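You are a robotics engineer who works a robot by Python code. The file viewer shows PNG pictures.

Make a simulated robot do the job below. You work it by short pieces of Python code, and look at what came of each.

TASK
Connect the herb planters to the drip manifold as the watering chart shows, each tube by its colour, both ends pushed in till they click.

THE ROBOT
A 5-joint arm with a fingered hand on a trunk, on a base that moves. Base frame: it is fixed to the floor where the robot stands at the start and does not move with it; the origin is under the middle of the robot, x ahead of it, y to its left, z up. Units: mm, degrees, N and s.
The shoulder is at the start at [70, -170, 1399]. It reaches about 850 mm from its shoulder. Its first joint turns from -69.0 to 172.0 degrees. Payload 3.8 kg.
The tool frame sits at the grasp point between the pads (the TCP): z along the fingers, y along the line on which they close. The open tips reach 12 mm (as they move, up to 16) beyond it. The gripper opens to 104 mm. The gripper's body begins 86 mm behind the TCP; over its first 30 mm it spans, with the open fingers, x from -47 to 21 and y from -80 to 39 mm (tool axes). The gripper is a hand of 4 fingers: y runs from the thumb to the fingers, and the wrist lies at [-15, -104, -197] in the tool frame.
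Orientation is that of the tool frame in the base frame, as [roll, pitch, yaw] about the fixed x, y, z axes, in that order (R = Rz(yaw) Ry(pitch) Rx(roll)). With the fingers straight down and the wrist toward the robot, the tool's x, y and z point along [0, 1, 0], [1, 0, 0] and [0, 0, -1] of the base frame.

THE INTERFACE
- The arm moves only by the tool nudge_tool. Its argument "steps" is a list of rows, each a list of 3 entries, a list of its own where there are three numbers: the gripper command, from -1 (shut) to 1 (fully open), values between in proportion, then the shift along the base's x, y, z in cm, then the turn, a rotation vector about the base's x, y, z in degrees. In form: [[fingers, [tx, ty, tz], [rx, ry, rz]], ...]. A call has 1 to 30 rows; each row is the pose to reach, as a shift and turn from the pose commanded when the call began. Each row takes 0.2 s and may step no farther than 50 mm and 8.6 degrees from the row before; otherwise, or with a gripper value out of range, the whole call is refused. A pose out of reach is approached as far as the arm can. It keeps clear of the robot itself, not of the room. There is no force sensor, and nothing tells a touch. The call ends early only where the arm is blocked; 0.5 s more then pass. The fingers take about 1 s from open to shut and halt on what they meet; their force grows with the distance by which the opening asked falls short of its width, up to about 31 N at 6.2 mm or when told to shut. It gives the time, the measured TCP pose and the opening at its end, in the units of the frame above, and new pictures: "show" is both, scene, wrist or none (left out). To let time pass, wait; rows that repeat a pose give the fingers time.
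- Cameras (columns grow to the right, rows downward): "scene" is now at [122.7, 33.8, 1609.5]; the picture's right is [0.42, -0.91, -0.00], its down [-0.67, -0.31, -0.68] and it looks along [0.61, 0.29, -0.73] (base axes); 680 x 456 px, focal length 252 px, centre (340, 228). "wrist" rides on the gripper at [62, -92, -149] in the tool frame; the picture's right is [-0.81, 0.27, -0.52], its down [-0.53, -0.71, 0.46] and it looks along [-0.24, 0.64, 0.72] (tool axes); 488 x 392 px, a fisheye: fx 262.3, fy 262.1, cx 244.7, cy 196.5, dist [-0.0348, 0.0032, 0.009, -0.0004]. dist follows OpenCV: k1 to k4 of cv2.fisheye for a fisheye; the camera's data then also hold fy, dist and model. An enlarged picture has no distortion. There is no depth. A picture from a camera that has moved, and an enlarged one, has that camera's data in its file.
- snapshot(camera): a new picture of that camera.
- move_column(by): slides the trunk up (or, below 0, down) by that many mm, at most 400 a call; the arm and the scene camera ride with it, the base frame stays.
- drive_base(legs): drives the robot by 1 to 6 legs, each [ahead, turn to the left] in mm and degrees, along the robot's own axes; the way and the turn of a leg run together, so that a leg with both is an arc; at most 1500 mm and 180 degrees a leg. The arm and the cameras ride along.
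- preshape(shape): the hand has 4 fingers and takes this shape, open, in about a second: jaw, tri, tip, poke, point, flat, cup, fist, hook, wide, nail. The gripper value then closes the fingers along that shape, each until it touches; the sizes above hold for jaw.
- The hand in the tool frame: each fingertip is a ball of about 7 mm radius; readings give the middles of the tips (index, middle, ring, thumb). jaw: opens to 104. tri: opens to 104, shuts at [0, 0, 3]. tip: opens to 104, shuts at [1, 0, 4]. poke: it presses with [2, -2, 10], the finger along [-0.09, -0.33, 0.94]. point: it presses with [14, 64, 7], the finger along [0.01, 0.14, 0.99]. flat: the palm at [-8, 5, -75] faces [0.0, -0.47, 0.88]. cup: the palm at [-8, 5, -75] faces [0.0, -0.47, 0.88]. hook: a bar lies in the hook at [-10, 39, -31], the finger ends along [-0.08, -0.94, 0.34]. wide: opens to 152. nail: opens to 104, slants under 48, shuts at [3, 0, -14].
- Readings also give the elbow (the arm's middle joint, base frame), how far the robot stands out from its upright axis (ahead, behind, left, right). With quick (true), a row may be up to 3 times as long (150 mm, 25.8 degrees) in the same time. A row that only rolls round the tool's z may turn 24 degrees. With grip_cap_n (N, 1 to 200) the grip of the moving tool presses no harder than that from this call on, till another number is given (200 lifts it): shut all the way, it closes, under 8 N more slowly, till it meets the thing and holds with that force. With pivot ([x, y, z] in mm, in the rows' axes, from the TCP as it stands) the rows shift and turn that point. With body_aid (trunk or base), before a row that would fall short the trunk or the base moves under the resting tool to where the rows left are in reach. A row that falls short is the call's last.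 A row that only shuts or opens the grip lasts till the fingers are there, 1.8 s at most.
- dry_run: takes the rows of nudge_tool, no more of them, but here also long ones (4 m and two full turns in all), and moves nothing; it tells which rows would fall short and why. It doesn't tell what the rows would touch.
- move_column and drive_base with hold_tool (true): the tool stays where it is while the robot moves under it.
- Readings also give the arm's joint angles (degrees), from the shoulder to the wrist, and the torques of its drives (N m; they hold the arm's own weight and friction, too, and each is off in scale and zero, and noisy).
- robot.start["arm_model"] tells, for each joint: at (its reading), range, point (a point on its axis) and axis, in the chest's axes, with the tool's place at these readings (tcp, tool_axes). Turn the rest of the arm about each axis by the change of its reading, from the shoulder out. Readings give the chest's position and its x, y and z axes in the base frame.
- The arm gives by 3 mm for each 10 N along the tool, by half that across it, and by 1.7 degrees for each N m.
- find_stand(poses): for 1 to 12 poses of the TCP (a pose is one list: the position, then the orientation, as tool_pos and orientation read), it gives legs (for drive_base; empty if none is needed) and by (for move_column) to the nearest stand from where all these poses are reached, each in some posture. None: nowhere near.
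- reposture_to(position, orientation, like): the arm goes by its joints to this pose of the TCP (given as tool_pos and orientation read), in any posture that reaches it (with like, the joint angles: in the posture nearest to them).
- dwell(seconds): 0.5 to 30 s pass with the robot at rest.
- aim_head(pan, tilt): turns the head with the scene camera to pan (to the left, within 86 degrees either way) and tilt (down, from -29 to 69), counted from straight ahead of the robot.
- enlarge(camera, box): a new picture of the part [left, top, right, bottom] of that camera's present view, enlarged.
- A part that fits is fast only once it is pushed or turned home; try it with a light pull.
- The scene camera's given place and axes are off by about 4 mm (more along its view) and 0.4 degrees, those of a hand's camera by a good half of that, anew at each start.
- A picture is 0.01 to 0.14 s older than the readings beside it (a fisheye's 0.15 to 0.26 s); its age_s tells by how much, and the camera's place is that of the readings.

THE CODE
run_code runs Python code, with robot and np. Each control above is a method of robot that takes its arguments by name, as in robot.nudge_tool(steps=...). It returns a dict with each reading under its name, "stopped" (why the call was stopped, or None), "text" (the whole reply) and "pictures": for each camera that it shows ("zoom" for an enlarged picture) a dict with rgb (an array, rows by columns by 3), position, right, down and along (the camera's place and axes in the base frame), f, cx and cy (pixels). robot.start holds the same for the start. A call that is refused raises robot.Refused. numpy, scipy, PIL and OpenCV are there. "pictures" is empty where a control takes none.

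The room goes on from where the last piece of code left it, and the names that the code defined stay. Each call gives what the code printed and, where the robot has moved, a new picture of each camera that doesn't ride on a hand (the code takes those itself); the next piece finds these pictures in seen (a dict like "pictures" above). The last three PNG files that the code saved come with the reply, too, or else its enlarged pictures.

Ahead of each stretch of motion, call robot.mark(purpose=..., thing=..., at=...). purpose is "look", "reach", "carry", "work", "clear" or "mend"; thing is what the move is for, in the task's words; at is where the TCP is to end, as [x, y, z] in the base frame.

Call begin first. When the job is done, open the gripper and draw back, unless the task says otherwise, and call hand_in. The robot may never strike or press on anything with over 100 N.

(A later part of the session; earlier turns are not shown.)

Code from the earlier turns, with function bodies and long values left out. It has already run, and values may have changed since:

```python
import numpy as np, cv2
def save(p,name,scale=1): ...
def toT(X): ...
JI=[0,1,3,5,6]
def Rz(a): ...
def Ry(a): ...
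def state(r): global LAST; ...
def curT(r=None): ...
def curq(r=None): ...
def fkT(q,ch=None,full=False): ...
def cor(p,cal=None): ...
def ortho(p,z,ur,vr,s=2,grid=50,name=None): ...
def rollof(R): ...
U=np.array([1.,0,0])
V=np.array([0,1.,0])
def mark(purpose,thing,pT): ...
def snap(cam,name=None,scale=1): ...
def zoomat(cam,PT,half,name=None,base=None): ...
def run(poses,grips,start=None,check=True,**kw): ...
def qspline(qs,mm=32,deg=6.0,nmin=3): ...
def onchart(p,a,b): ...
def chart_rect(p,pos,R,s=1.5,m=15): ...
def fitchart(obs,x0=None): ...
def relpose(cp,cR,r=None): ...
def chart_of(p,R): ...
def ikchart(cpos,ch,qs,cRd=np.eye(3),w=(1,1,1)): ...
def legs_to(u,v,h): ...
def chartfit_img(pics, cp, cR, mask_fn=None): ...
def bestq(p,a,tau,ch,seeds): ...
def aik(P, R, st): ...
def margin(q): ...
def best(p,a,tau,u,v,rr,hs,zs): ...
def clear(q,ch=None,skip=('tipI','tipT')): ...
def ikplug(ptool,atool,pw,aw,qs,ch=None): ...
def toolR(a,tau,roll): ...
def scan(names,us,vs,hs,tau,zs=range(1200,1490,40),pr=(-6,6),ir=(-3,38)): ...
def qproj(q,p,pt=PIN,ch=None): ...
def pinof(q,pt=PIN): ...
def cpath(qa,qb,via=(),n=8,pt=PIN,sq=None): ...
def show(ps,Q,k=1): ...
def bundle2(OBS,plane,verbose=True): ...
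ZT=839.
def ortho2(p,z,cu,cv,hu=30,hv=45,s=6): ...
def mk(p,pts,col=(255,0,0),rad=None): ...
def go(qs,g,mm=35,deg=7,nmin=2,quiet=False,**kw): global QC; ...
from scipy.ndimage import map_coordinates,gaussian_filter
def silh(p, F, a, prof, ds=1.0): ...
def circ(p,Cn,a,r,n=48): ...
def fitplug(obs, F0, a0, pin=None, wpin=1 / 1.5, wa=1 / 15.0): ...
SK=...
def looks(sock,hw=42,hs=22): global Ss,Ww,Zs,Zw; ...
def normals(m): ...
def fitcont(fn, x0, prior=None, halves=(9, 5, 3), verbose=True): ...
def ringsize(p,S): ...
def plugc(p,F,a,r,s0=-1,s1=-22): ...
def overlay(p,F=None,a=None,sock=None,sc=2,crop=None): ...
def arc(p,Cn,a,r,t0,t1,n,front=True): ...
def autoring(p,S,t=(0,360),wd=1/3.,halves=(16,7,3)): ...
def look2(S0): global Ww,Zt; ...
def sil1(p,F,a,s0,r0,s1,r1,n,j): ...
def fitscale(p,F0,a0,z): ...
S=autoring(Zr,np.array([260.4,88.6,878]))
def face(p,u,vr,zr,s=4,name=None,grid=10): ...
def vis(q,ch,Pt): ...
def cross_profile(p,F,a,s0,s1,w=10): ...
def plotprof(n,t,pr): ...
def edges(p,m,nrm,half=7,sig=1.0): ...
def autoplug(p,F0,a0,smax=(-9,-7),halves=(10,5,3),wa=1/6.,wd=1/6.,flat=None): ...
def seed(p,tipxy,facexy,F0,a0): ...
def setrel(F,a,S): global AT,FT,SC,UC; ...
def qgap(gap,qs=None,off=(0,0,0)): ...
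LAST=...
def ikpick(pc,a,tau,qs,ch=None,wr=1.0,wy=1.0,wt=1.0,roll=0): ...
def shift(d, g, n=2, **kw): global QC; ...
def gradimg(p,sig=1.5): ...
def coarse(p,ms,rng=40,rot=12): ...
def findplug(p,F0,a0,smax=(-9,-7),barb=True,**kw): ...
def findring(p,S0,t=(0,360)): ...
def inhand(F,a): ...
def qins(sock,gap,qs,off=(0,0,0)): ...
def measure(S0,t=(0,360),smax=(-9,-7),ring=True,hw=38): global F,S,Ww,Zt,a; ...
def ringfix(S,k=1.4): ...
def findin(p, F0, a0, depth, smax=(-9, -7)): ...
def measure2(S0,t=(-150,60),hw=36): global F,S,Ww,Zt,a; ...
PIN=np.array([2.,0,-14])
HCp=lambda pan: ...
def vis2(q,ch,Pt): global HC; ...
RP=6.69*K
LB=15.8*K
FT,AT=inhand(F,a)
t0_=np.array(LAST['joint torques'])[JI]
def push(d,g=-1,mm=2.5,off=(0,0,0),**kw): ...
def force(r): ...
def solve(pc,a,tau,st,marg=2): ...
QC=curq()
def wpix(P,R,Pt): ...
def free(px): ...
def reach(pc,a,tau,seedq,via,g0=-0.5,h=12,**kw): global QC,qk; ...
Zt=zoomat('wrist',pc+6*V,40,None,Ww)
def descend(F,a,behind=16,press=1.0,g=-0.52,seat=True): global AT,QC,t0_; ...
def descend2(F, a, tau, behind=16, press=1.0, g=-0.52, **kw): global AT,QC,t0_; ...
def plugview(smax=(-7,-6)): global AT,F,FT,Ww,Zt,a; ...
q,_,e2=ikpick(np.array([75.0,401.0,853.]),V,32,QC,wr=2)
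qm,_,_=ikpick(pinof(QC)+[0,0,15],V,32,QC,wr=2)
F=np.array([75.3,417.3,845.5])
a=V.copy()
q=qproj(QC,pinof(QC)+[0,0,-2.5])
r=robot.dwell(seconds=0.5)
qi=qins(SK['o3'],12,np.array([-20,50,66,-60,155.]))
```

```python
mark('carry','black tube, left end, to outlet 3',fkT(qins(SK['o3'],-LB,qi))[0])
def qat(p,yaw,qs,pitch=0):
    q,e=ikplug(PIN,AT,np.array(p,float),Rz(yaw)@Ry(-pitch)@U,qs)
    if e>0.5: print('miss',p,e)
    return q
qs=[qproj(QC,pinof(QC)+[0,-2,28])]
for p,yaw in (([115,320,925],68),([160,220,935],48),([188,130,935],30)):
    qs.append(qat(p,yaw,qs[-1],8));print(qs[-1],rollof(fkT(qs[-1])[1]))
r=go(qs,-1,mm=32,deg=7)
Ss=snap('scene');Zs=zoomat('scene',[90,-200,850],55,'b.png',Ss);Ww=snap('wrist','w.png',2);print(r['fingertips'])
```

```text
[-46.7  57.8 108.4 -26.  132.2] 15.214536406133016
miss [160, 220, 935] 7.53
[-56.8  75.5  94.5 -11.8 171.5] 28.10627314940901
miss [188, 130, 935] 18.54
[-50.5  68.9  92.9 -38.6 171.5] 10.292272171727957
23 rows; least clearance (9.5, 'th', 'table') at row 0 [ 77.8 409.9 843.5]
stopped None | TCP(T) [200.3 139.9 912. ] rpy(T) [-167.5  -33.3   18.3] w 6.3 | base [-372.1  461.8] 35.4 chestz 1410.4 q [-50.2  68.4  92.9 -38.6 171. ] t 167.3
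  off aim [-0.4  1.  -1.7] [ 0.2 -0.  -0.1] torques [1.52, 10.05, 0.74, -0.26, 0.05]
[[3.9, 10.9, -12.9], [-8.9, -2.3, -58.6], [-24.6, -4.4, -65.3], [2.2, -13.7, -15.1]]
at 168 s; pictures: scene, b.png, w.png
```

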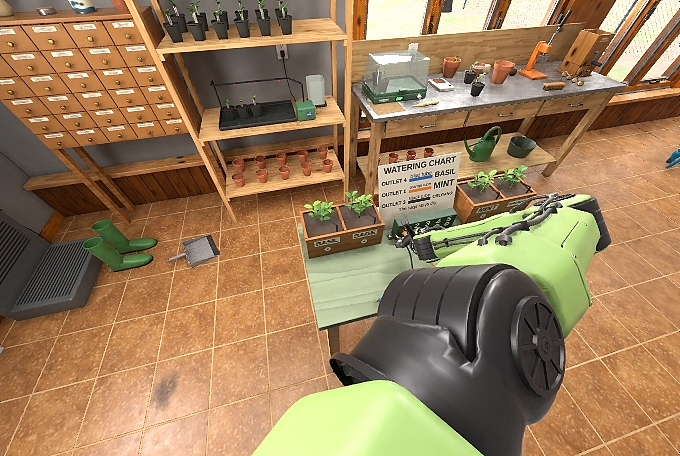

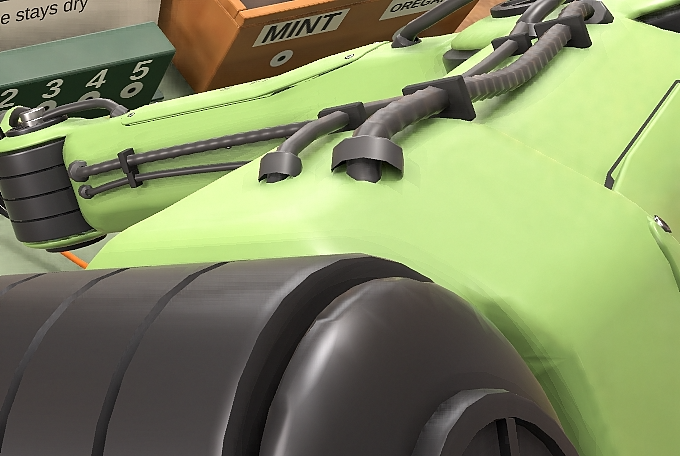

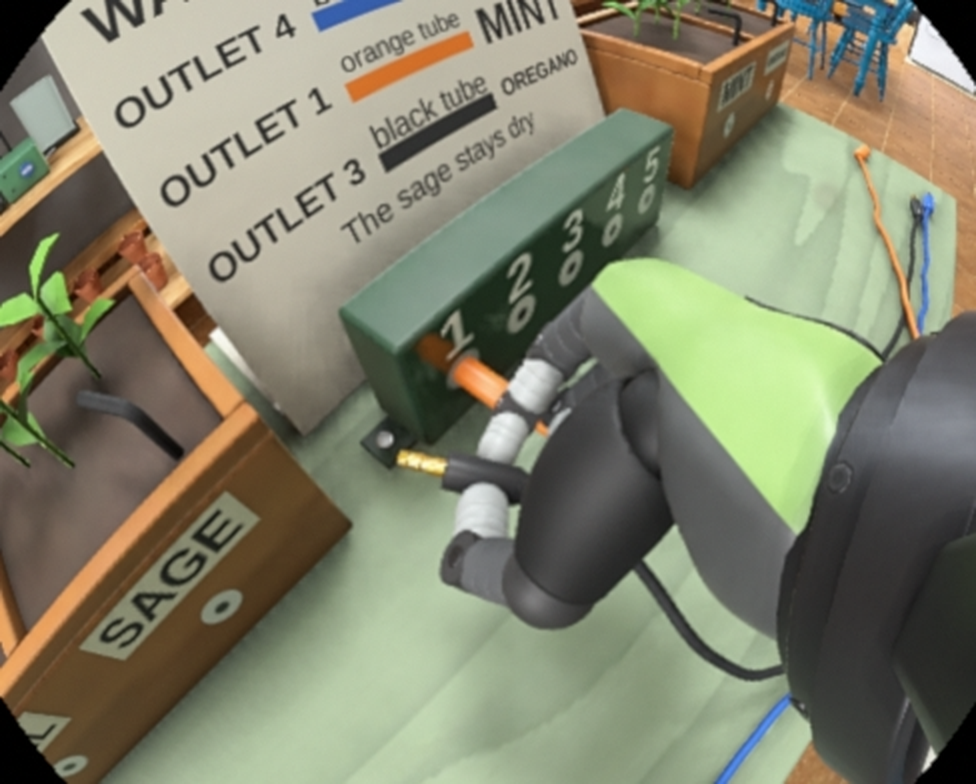

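```python
ortho(Ww,ZT+5,(-30,330),(-470,470),1.2,name='c.png')
P,R=curT();F=P+R@FT;a=R@AT;plugview()
QC=curq();qi=qins(SK['o3'],10,np.array([-20,50,66,-60,155.]));print(qi,rollof(fkT(qi)[1]))
path=cpath(QC,qi,via=[[200,60,925],[208,12,908]],n=8)[1:]
for q in path: print(pinof(q),fkT(q)[0]+fkT(q)[1]@np.array([2,-32,-20]),fkT(q)[0]+fkT(q)[1]@(FT+LB*AT))
```

```text
median residual px 0.16 n 209
plug face [211.6 142.2 925.8] axis [0.916, 0.362, 0.173]
in tool [17.2  0.2 -5.4] [0.917, 0.032, 0.398] axis off pinch [-0.9  1.1  2.1] pinch behind face 16.4
[-19.8  50.9  61.  -56.3 141.2] -9.930182683246928
[196.5 114.6 926. ] [180.9 142.  934.3] [227.3 127.2 928.8]
[197.4  94.8 925.8] [182.7 123.2 931.7] [228.5 106.8 927.5]
[198.8  75.5 925.4] [185.1 104.8 929.2] [230.3  86.3 926.1]
[200.3  56.4 924.8] [188.1  86.5 926.5] [232.3  65.7 924.5]
[202.8  35.8 920.4] [192.5  66.7 920.6] [235.3  43.  919.5]
[206.3  17.6 912.2] [198.3  49.1 911.5] [239.2  22.4 910.9]
[210.7   6.6 900.6] [205.   38.7 899.7] [243.9   9.  898.9]
[216.9   0.3 881.2] [213.5  32.6 881.1] [250.2   0.3 879.3]
at 172 s; pictures: c.png, a.png
```

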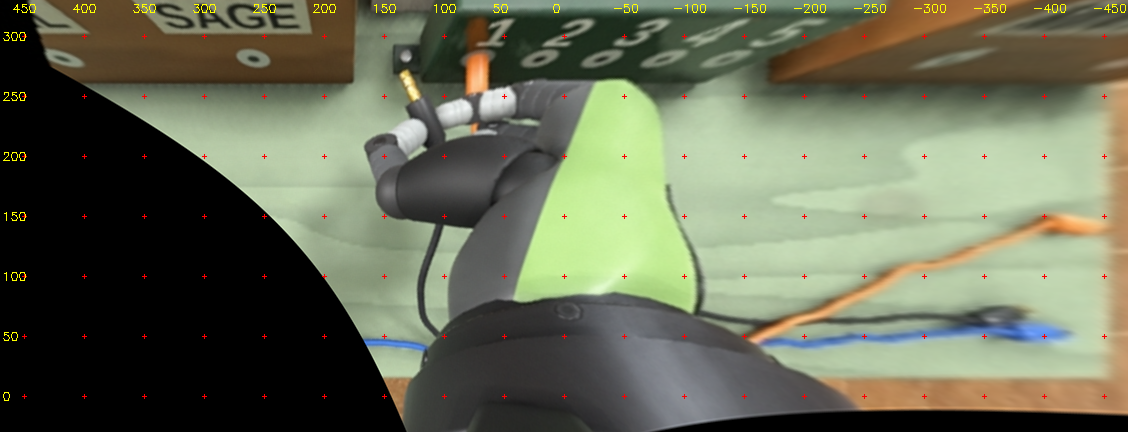

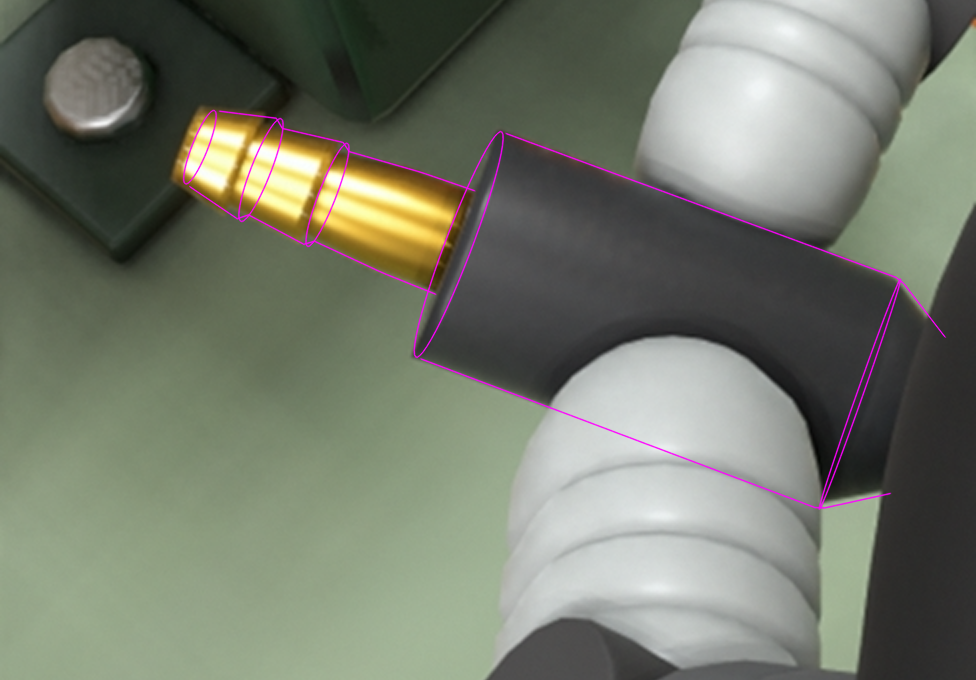

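```python
qi=qins(SK['o3'],12,qi);path=cpath(QC,qi,via=[[200,60,925],[208,12,908]],n=8)[1:]
r=go(path,-1,mm=26,deg=6)
r=robot.dwell(seconds=0.5);state(r);print(r['fingertips'],r['joint torques'])
def plugcont(p,F,a,side,smax):
    out=[]
    for k in (0,1):
        out+=[sil1(p,F,a,-0.8,RP,smax[k],RP,40,k),sil1(p,F,a,15.3,2.36,12.7,2.97,9,k),sil1(p,F,a,11.3,2.69,8.7,3.02,9,k),sil1(p,F,a,7.2,2.75,3.6,3.01,9,k)]
    out.append(arc(p,F,a,RP,-80,80,40,True))
    if side>0: out+=[arc(p,F,a,RP,35,80,12,False),arc(p,F,a,RP,-80,-35,12,False)]
    out.append(arc(p,F+LB*a,a,2.22,-65,65,20,side<0))
    return out
def autoplug(p,F0,a0,smax=(-9,-7),halves=(6,4,3),wa=1/10.,wd=1/6.):
    o=toT(cor(p)['position']);dv=(F0-o)/np.linalg.norm(F0-o);e1=np.cross(a0,dv);e1/=np.linalg.norm(e1);e2=np.cross(e1,a0);res=[]
    def un(x):
        a=a0+np.radians(x[3])*e1+np.radians(x[4])*e2;return x[:3],a/np.linalg.norm(a)
    gx,gy=gradimg(p,1.0)
    for t0 in (-10,-4,0,4,10):
        F,a=un(np.r_[F0,0,t0]);side=1 if (o-F)@a>0 else -1
        x=fitcont(lambda x:[(p,m) for m in plugcont(p,*un(x),side,smax)],np.r_[F0,0,t0],prior=lambda x:np.r_[x[3]*wa,x[4]*wa,((x[:3]-F0)@dv)*wd],halves=halves,verbose=False)
        F,a=un(x);ms=plugcont(p,F,a,1 if (o-F)@a>0 else -1,smax);sc=[]
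        for m in ms:
            n=normals(m);g=np.stack([map_coordinates(gx[...,k],m.T[::-1],order=1)*n[:,0]+map_coordinates(gy[...,k],m.T[::-1],order=1)*n[:,1] for k in range(3)],-1);sc.append(np.sqrt(np.linalg.norm(g,axis=1)))
        res.append((float(np.concatenate(sc).mean()),F,a,round(float(x[4]),1)))
    res.sort(key=lambda t:-t[0]);print('  hypotheses',[(round(t[0],3),t[3]) for t in res]);F,a=res[0][1:3]
    print('plug face',F,'axis',np.round(a,3).tolist());return F,a
measure(SK['o3']);save(Zt,'b.png');save(Ww,'w.png',2)
```

```text
9 rows; least clearance (30.1, 'th', 'table') at row 8 [218.6  -2.  867.7]
stopped None | TCP(T) [219.6  -3.4 866.7] rpy(T) [169.  -22.7   6.5] w 6.0 | base [-372.1  461.8] 35.4 chestz 1410.5 q [-20.4  51.1  61.2 -56.1 141.4] t 177.0
  off aim [ 0.9 -1.4 -1. ] [-0.2  0.1  0.4] torques [1.16, 15.24, 1.25, -0.34, 0.07]
stopped None | TCP(T) [219.2  -3.1 867.2] rpy(T) [169.  -22.8   6.5] w 6.0 | base [-372.1  461.8] 35.4 chestz 1410.4 q [-20.5  51.1  61.5 -56.2 141.6] t 177.5
[[3.8, 9.0, -12.7], [-8.9, -2.3, -58.6], [-24.6, -4.4, -65.3], [5.5, -14.1, -14.0]] [1.59, 15.76, 0.14, 1.2, 0.0, -0.18, 0.09]
  hypotheses [(0.305, -0.3), (0.305, -0.1), (0.304, -0.1), (0.282, -10.7), (0.271, 7.1)]
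plug face [232.7  -1.6 879.4] axis [0.983, -0.129, 0.13]
  median residual px 0.25 n 93
ring [259.3   0.4 879.2]
in tool [17.2  1.2 -5.9] [0.937, 0.188, 0.294] axis off pinch [-1.2  1.   3.1] pinch behind face 14.7
tip to socket [10.9  4.1 -2.4]
at 178 s; pictures: scene, a.png, b.png, w.png
```

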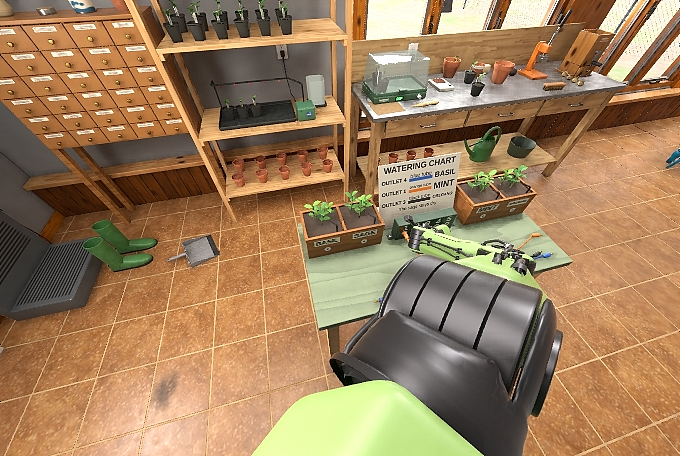

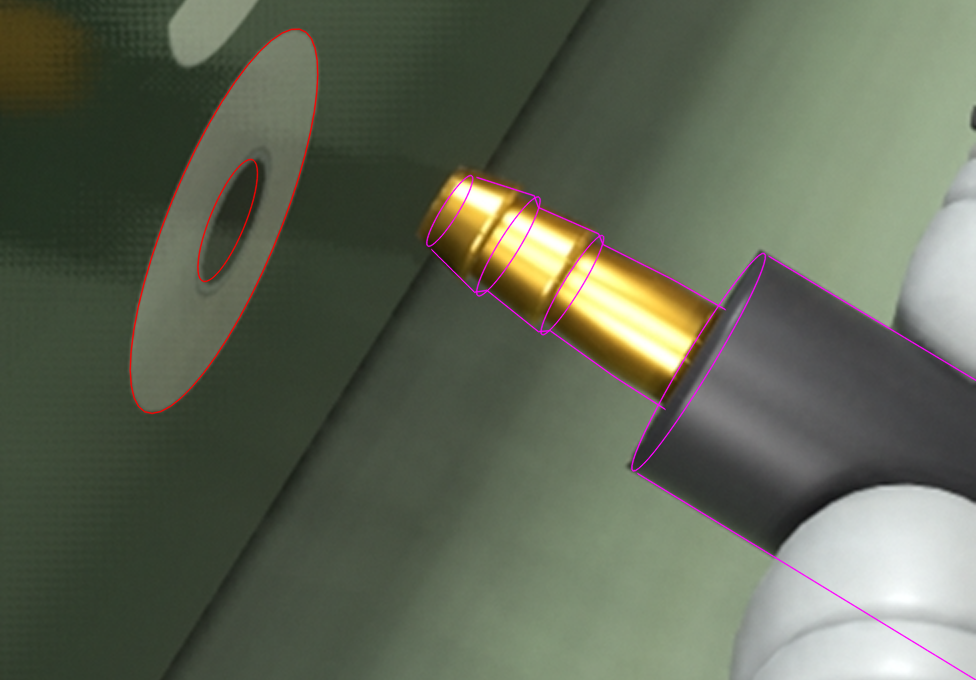

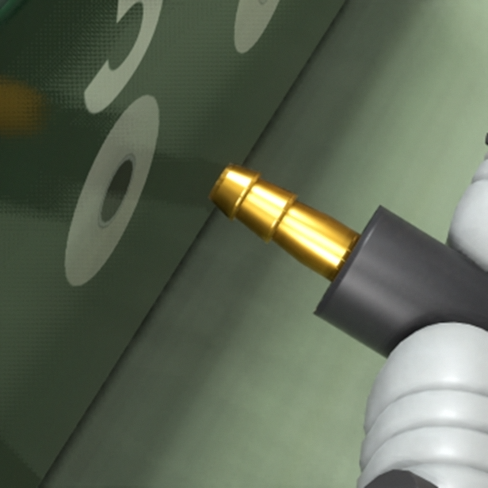

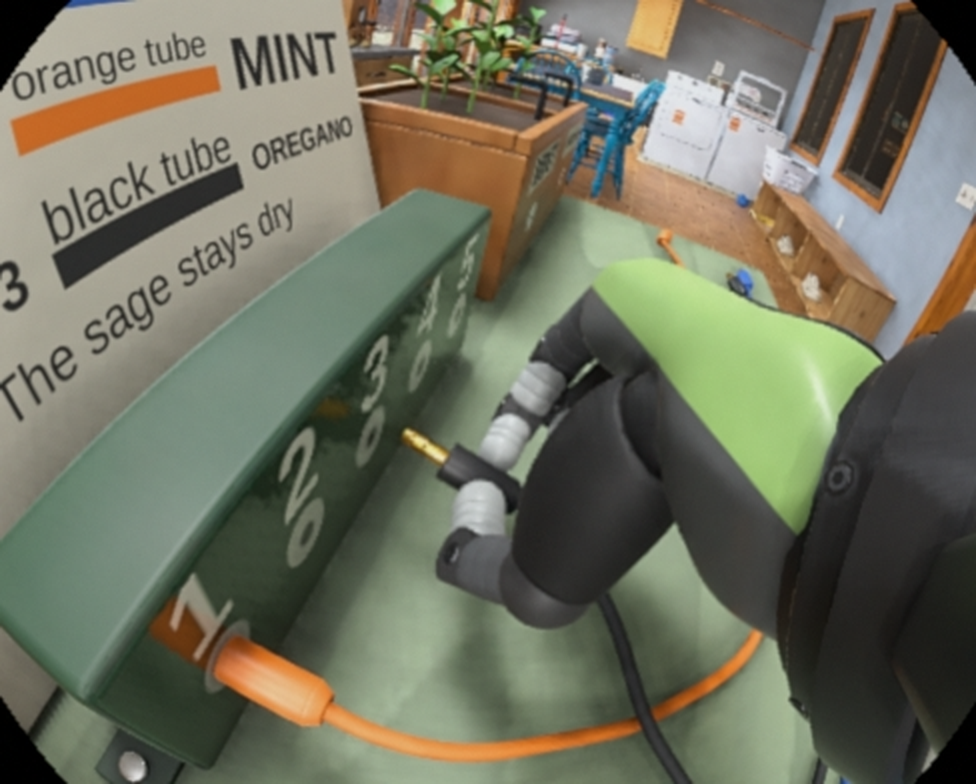

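```python
import inspect
print(FT,AT,F,a,S)
Ww=snap('wrist');Zt=zoomat('wrist',(F-6*a+S)/2,36,None,Ww)
save(overlay(Zt,F,a,S,crop=(0,80,488,420)),'a.png');save(Zt,'b.png',2);save(Ww,'c.png',2)
```

```text
[17.2  0.2 -5.4] [0.9 0.  0.4] [232.7  -1.6 879.4] [ 1.  -0.1  0.1] [259.3   0.4 879.2]
at 182 s; pictures: a.png, b.png, c.png
```

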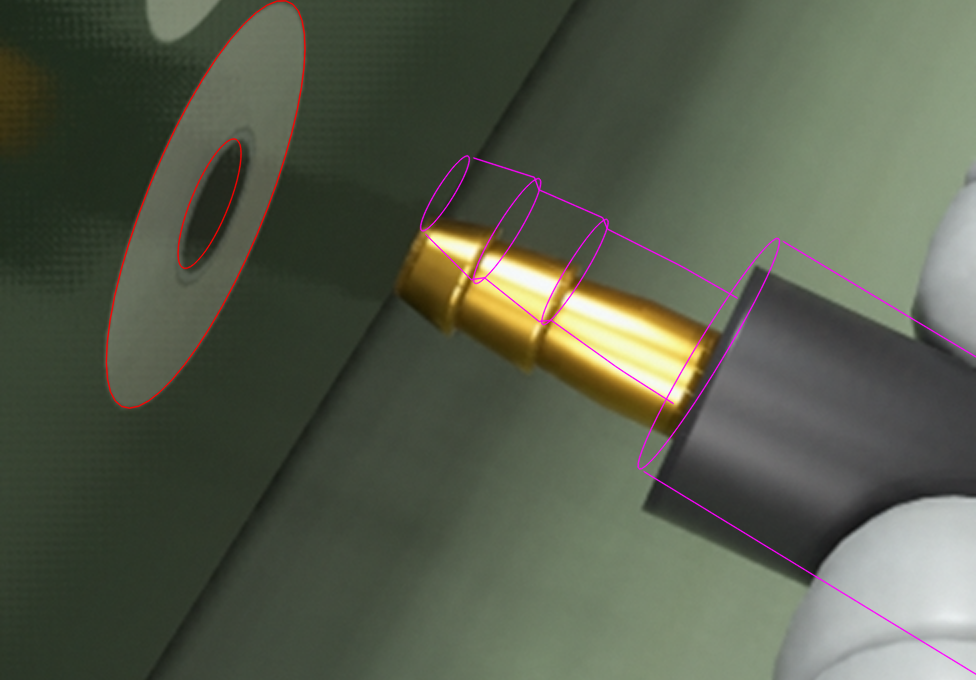

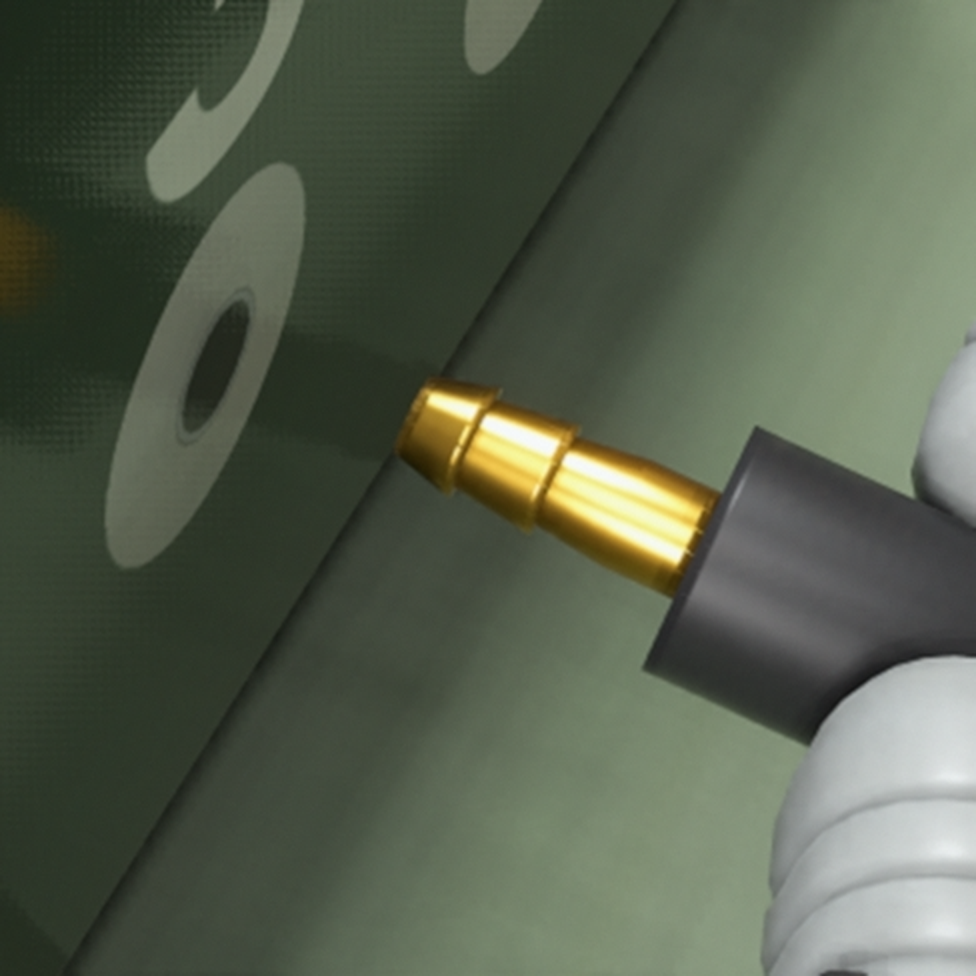

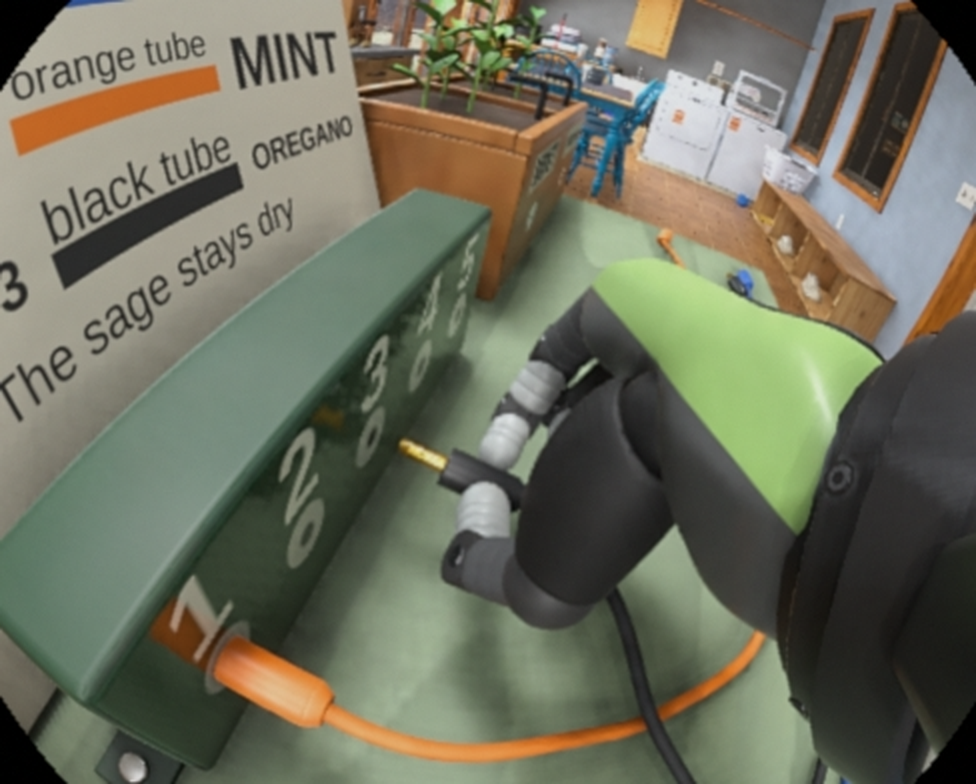

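```python
P,R=curT();FT=R.T@(F-P);AT=R.T@a
measure(SK['o3'])
print(LAST['width'],LAST['fingertips'])
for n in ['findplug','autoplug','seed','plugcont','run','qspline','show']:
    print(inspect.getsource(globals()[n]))
```

```text
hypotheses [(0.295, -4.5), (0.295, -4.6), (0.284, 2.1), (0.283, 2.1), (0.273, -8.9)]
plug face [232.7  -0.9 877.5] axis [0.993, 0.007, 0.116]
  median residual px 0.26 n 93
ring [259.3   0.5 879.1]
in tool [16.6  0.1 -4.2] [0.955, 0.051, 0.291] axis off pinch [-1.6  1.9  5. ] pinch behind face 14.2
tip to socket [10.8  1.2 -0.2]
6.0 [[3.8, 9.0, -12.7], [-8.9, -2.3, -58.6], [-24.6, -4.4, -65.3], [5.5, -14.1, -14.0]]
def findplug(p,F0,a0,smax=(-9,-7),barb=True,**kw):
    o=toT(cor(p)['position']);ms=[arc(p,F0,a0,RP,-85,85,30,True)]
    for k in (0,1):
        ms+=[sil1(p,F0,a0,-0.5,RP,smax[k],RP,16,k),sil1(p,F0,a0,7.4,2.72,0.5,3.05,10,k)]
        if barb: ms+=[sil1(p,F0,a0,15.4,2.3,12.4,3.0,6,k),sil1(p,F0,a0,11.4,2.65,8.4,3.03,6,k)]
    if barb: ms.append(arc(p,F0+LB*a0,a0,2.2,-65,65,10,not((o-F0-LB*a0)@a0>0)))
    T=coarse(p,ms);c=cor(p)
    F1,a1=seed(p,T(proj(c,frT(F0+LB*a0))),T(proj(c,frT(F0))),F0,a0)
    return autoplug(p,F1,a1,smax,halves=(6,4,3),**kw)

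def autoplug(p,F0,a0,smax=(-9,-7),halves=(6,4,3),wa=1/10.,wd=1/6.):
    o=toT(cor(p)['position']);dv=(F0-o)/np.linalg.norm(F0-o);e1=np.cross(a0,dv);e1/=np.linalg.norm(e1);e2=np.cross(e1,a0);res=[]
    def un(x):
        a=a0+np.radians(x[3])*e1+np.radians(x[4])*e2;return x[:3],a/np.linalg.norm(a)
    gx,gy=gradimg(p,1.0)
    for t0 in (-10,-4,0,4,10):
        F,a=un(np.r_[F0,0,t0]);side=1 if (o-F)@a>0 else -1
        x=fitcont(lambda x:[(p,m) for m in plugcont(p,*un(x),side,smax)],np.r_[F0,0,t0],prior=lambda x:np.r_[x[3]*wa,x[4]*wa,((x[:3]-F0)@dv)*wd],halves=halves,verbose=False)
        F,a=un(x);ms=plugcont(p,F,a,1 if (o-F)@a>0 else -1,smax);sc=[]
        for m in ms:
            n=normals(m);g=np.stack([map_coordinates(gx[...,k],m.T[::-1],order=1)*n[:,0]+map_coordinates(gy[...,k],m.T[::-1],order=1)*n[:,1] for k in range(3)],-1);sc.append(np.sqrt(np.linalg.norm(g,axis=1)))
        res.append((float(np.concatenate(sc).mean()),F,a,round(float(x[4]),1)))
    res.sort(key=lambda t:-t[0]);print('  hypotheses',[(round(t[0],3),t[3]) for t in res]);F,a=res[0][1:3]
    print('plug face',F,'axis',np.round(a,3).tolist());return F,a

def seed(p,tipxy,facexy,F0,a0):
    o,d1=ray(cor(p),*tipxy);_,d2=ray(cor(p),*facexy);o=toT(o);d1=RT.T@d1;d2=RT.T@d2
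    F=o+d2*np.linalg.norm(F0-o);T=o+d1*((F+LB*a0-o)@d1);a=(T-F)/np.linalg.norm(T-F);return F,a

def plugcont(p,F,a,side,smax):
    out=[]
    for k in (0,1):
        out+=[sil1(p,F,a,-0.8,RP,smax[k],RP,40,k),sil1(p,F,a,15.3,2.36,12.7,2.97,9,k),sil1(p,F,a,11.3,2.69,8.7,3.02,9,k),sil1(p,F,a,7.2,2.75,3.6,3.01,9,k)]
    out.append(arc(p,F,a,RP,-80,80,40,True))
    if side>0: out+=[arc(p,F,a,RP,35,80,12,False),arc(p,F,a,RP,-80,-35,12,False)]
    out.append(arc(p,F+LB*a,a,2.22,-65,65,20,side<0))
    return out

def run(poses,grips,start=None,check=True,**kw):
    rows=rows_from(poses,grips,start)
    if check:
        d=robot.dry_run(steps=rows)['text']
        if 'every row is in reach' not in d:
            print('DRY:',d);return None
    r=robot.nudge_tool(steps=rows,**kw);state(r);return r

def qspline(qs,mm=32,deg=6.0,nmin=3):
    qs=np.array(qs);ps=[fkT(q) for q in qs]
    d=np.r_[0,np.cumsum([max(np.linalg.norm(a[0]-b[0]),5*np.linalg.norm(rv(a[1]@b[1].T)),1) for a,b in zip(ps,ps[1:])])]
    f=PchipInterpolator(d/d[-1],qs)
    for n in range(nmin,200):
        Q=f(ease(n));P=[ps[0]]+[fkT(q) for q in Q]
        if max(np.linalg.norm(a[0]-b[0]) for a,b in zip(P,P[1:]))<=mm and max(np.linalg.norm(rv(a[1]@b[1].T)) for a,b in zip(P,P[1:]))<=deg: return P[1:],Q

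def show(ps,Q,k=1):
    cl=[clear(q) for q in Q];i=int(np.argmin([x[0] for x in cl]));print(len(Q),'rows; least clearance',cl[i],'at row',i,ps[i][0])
at 183 s; pictures: a.png
```

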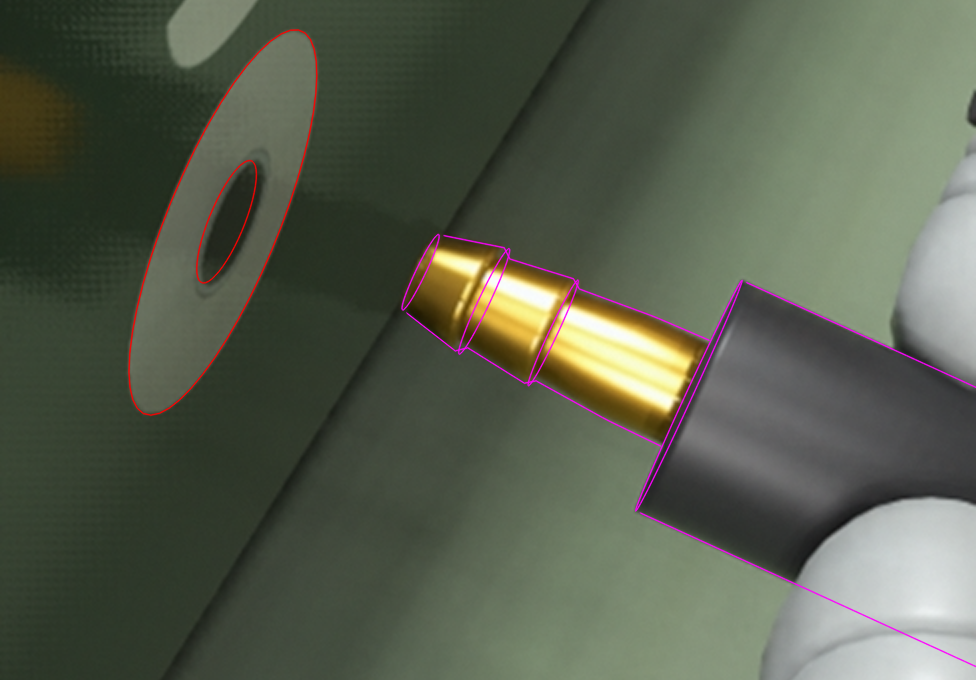

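```python
FT,AT=inhand(F,a);F_old=F.copy();a_old=a.copy()
measure(SK['o3'])
print('change',F-F_old,np.degrees(np.arccos(a@a_old)))
QC=curq();setrel(F,a,S)
q=qgap(3,off=(0,0.5,1.0));print(q,QC,clear(q),rollof(fkT(q)[1]))
```

```text
in tool [16.6  0.1 -4.2] [0.955, 0.051, 0.291] axis off pinch [-1.6  1.9  5. ] pinch behind face 14.2
  hypotheses [(0.288, -0.2), (0.288, -0.2), (0.279, 6.7), (0.265, -4.4), (0.265, -4.4)]
plug face [232.6  -0.6 877.7] axis [0.993, 0.01, 0.119]
  median residual px 0.27 n 93
ring [259.2   0.7 879.3]
in tool [16.6 -0.1 -4.6] [0.956, 0.049, 0.288] axis off pinch [-1.5  1.7  4.7] pinch behind face 14.1
tip to socket [10.7  1.2 -0.3]
change [-0.1  0.3  0.3] 0.2217728068453454
in tool [16.6 -0.1 -4.6] [0.956, 0.049, 0.288] tip to socket [10.7  1.2 -0.3]
[-14.   50.1  58.1 -62.4 130.9] [-20.5  51.1  61.5 -56.2 141.6] (26.4, 'idx', 'man') -13.687845375760405
at 183 s; pictures: a.png
```

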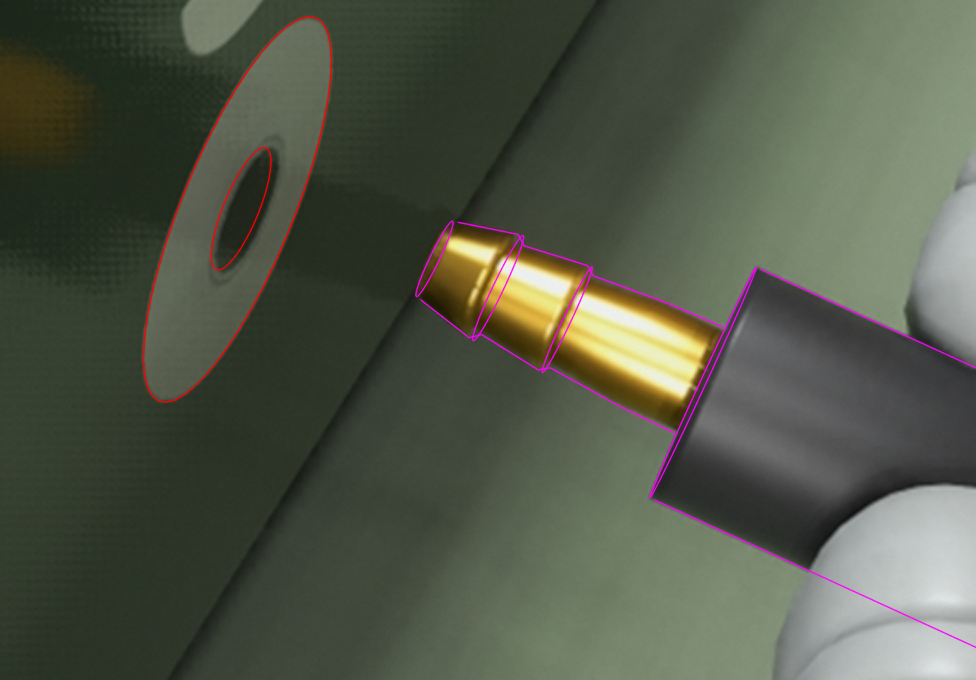

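```python
print('roll now',rollof(curT()[1]))
mark('carry','black tube, end for outlet 3',fkT(q)[0])
r=go([qgap(3.5,off=(0,0.5,1.0))],-1,mm=3,deg=3)
robot.dwell(seconds=0.5)
measure(SK['o3'])
```

```text
roll now -10.131024093238805
4 rows; least clearance (26.9, 'idx', 'man') at row 3 [225.6  -1.3 872.9]
stopped None | TCP(T) [224.9  -0.  871.8] rpy(T) [165.8 -15.8   6.9] w 6.2 | base [-372.1  461.8] 35.4 chestz 1410.4 q [-14.5  50.1  58.7 -62.3 131.3] t 183.8
  off aim [-0.7  1.3 -1.1] [ 0.1 -0.2  0.2] torques [2.26, 16.08, 1.68, -0.2, 0.1]
  hypotheses [(0.283, 1.1), (0.283, 0.8), (0.283, 0.8), (0.263, -4.5), (0.263, -4.5)]
plug face [240.4   1.1 880. ] axis [1.0, -0.006, -0.013]
  median residual px 0.33 n 93
ring [260.2  -0.7 879.1]
in tool [17.2  1.6 -3.4] [0.951, 0.054, 0.305] axis off pinch [-1.9  3.4  5.3] pinch behind face 16.4
tip to socket [ 3.9 -1.7 -0.7]
at 184 s; pictures: scene, a.png
```

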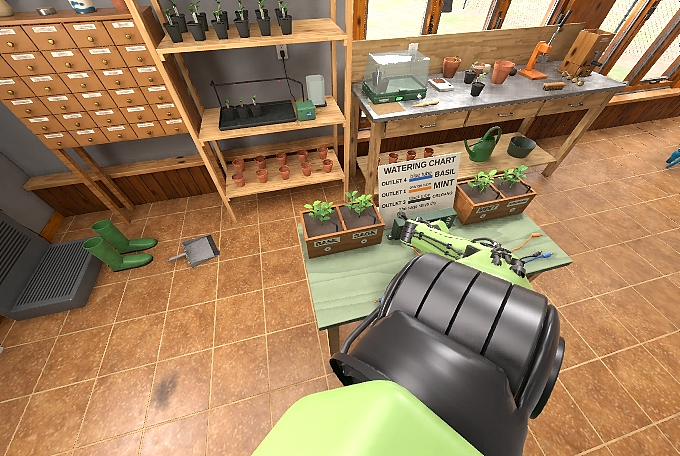

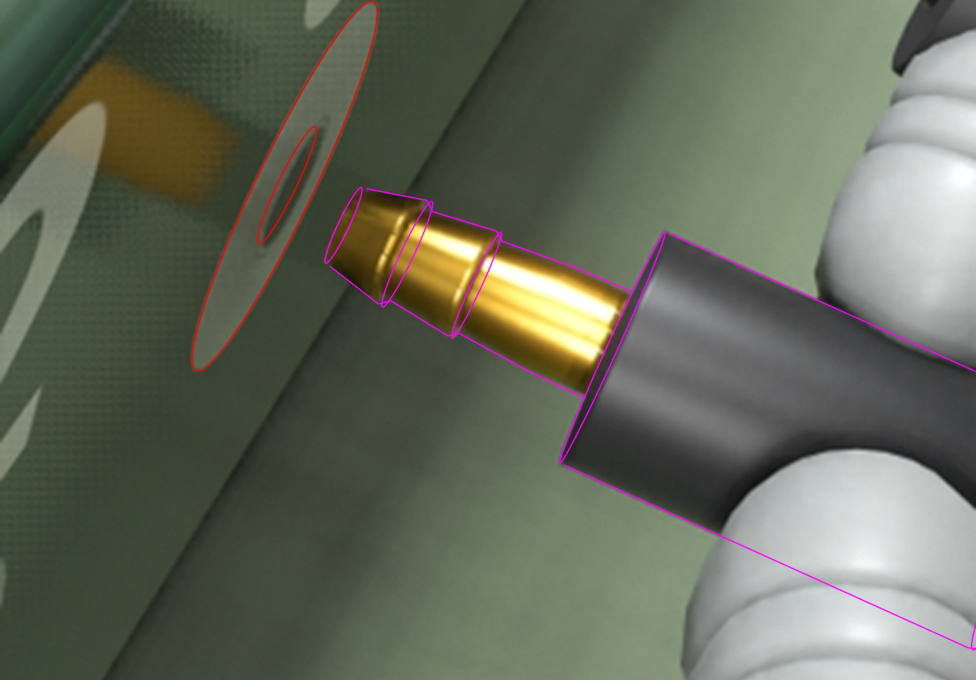

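```python
setrel(F,a,S);t0_=np.array(LAST['joint torques'])[JI]
mark('work','black tube, plug into outlet 3',fkT(qgap(-16))[0])
r=go([qgap(1.5,off=(0,0.4,1.0)),qgap(-2,off=(0,0.4,1.0))],-1,mm=2,deg=2)
force(r)
robot.dwell(seconds=0.5)
measure2(S)
```

```text
in tool [17.2  1.6 -3.4] [0.951, 0.054, 0.305] tip to socket [ 3.9 -1.7 -0.7]
5 rows; least clearance (21.1, 'idx', 'man') at row 4 [231.5  -2.8 872.8]
stopped None | TCP(T) [230.4  -2.5 870.9] rpy(T) [166.3 -16.4   6.6] w 6.2 | base [-372.1  461.8] 35.4 chestz 1410.4 q [-13.2  50.   56.7 -60.7 130.9] t 185.7
  off aim [-1.2  0.3 -1.9] [ 0.   0.1 -0.3] torques [2.73, 16.0, 2.08, -0.27, 0.1]
  push force (N) [-1.5  1.6  2.1] dtorque [ 0.5 -0.1  0.4 -0.1  0. ]
  median residual px 0.1 n 153
plug face [246.   -1.  879.2] axis [1.0, -0.027, -0.015]
  median residual px 0.26 n 93
ring [260.3  -0.4 878.7]
in tool [17.4  1.1 -3.3] [0.945, 0.068, 0.319] axis off pinch [-1.9  2.7  5. ] pinch behind face 16.8
face to socket [14.2  0.6 -0.5] tip to socket [-1.7  1.  -0.3]
at 186 s; pictures: scene, a.png, b.png
```

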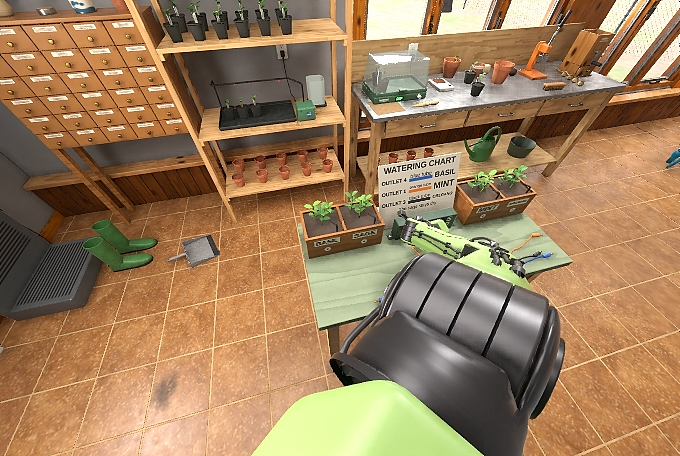

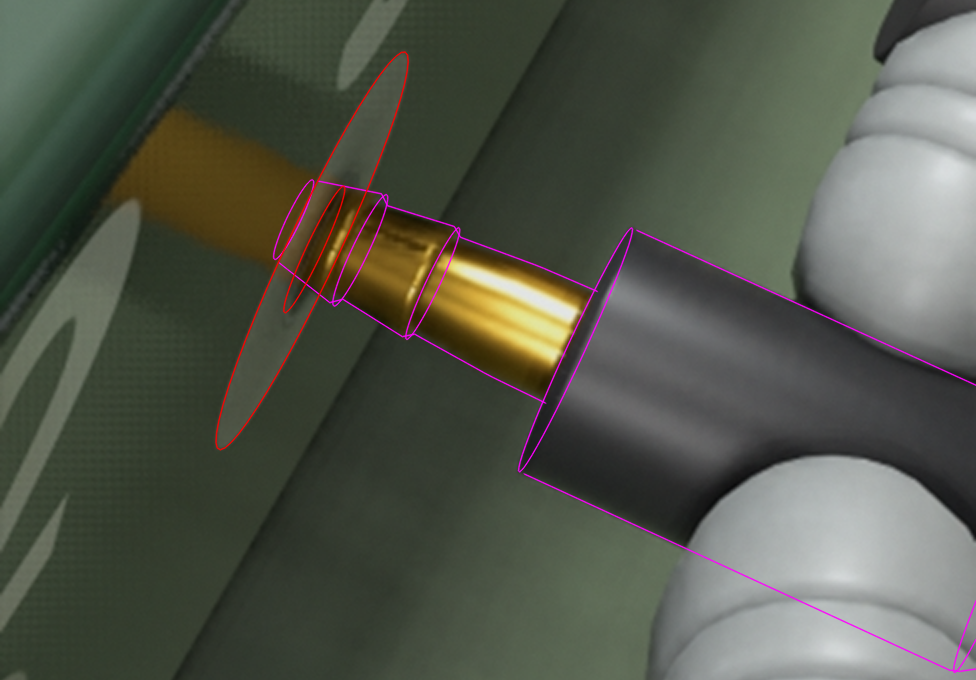

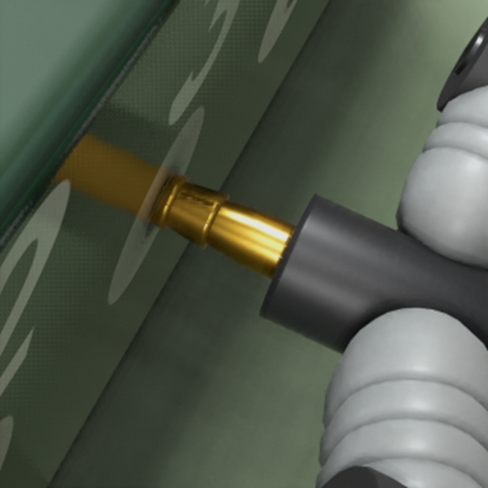

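```python
t0_=np.array(LAST['joint torques'])[JI]
r=push(10,grip_cap_n=16);force(r)
robot.dwell(seconds=0.5)
measure2(S)
```

```text
stopped None | TCP(T) [238.6  -4.3 871.4] rpy(T) [166.8 -16.2   6.6] w 5.1 | base [-372.2  461.8] 35.4 chestz 1410.3 q [-10.6  49.8  53.8 -59.5 128.8] t 187.7
  off aim [-3.  -1.6 -1.4] [-0.1  0.3 -0.1] torques [4.99, 17.64, 2.66, 0.52, 0.23]
  push force (N) [ 5.9 -1.7 -1.5] dtorque [2.3 1.6 0.6 0.8 0.1]
  median residual px 0.28 n 153
plug face [254.   -3.7 877.2] axis [0.999, -0.011, -0.039]
  median residual px 0.24 n 93
ring [260.4  -1.5 879. ]
in tool [16.5  1.4 -1. ] [0.941, 0.051, 0.334] axis off pinch [-2.9  3.5  7.6] pinch behind face 15.5
face to socket [6.3 2.2 1.8] tip to socket [-9.6  2.4  2.4]
at 188 s; pictures: scene, a.png, b.png
```

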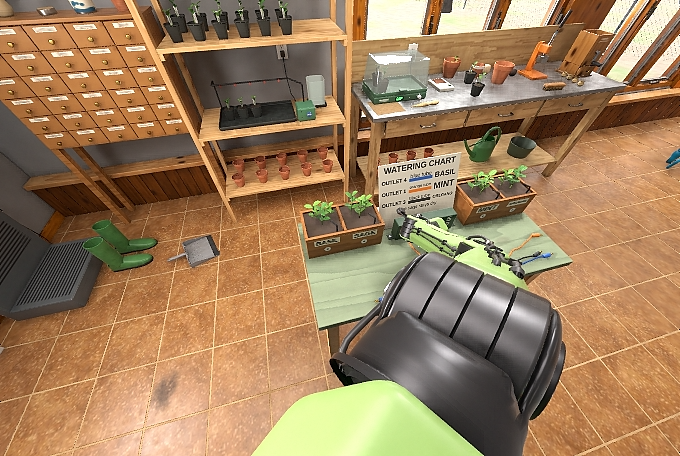

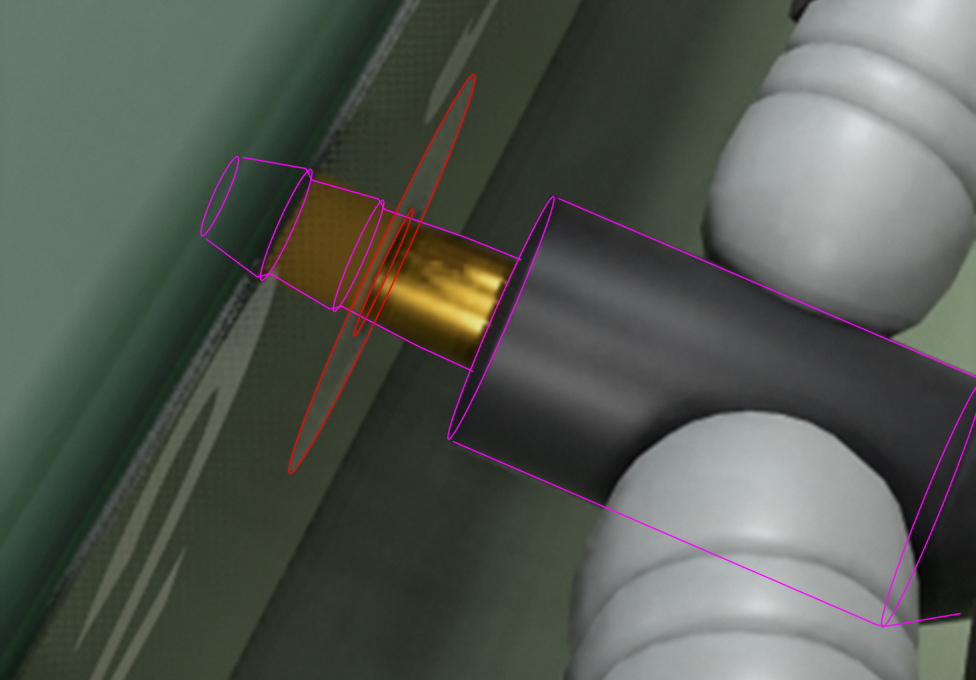

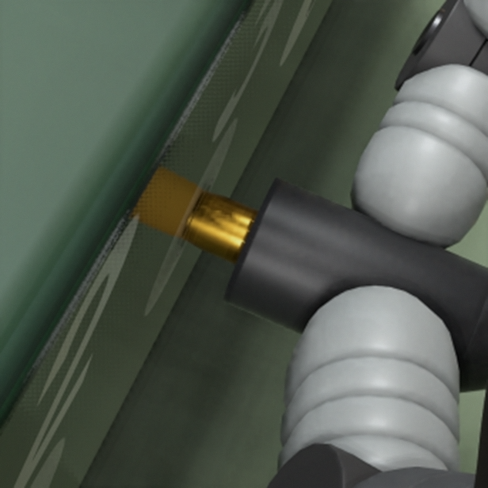

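```python
r=push(11,grip_cap_n=24,off=(0,0.8,0));force(r)
robot.dwell(seconds=0.5)
Ww=snap('wrist');Zt=zoomat('wrist',S-[6,0,0],36,None,Ww);save(Zt,'b.png',2)
```

```text
stopped None | TCP(T) [246.1  -1.6 870.6] rpy(T) [167.3 -16.2   6.1] w 3.9 | base [-372.2  461.8] 35.4 chestz 1410.5 q [ -7.8  49.4  50.9 -58.2 126.9] t 189.5
  off aim [-5.3  1.3 -2.2] [-0.4  0.4 -0.5] torques [8.14, 19.31, 3.61, 1.39, 0.37]
  push force (N) [11.5 -2.5 -1.8] dtorque [5.4 3.3 1.5 1.7 0.3]
at 190 s; pictures: scene, b.png
```

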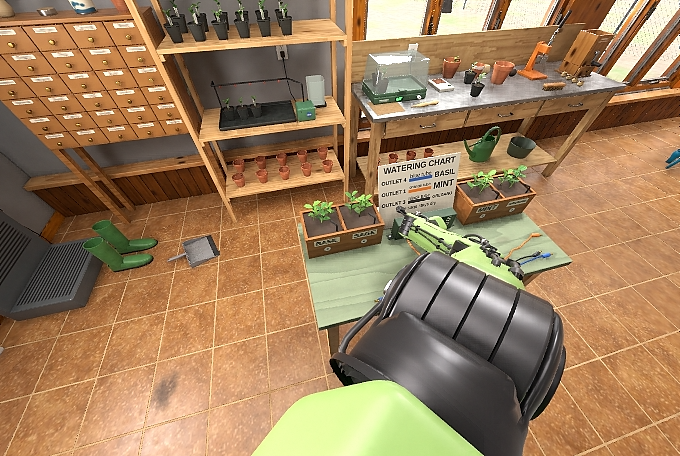

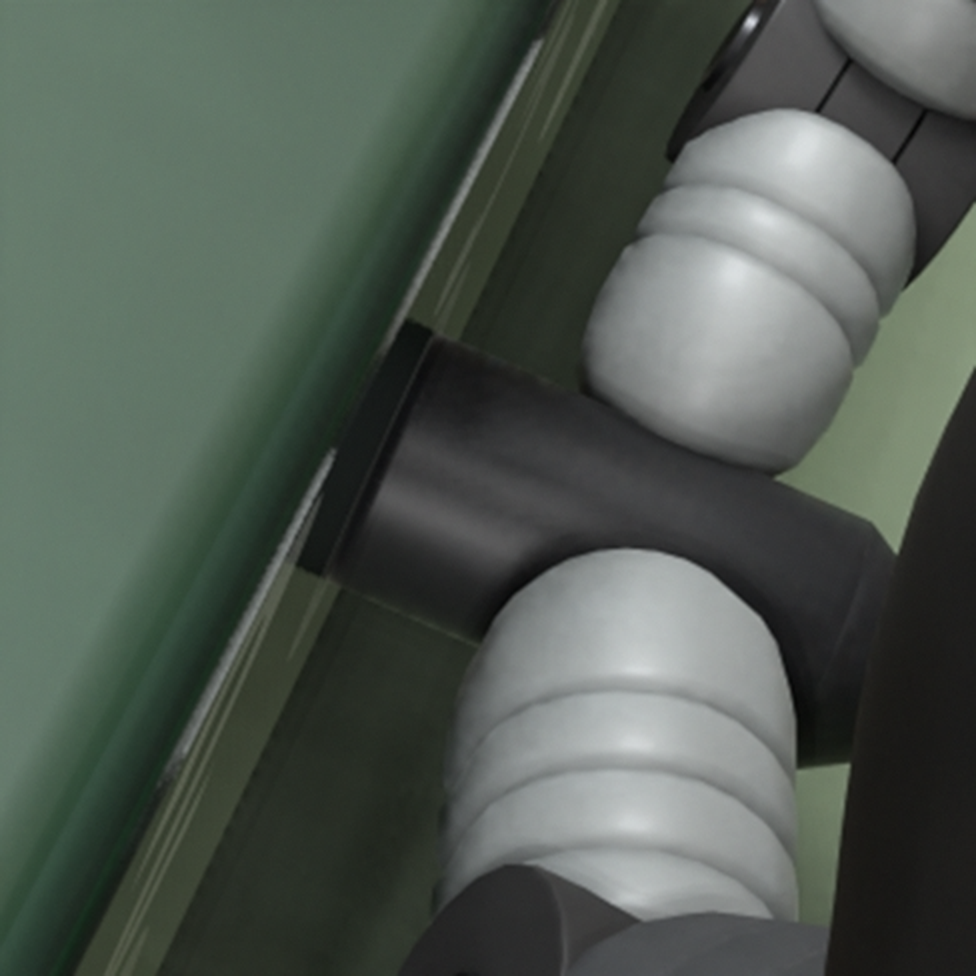

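```python
r=push(-9,mm=3);force(r)
robot.dwell(seconds=0.5)
Ww=snap('wrist');Zt=zoomat('wrist',S-[6,0,0],36,None,Ww);save(Zt,'b.png',2)
```

```text
stopped None | TCP(T) [244.8  -2.  871.1] rpy(T) [167.1 -16.6   6.5] w 3.8 | base [-372.   461.9] 35.4 chestz 1409.7 q [ -9.6  49.7  53.1 -59.  128.4] t 191.1
  off aim [ 3.   0.5 -2.7] [ 0.1  0.  -0.1] torques [3.18, 15.15, 2.56, -0.33, 0.0]
  push force (N) [-2.4  2.7  1.5] dtorque [ 0.5 -0.8  0.5 -0.1 -0.1]
at 192 s; pictures: scene, b.png
```

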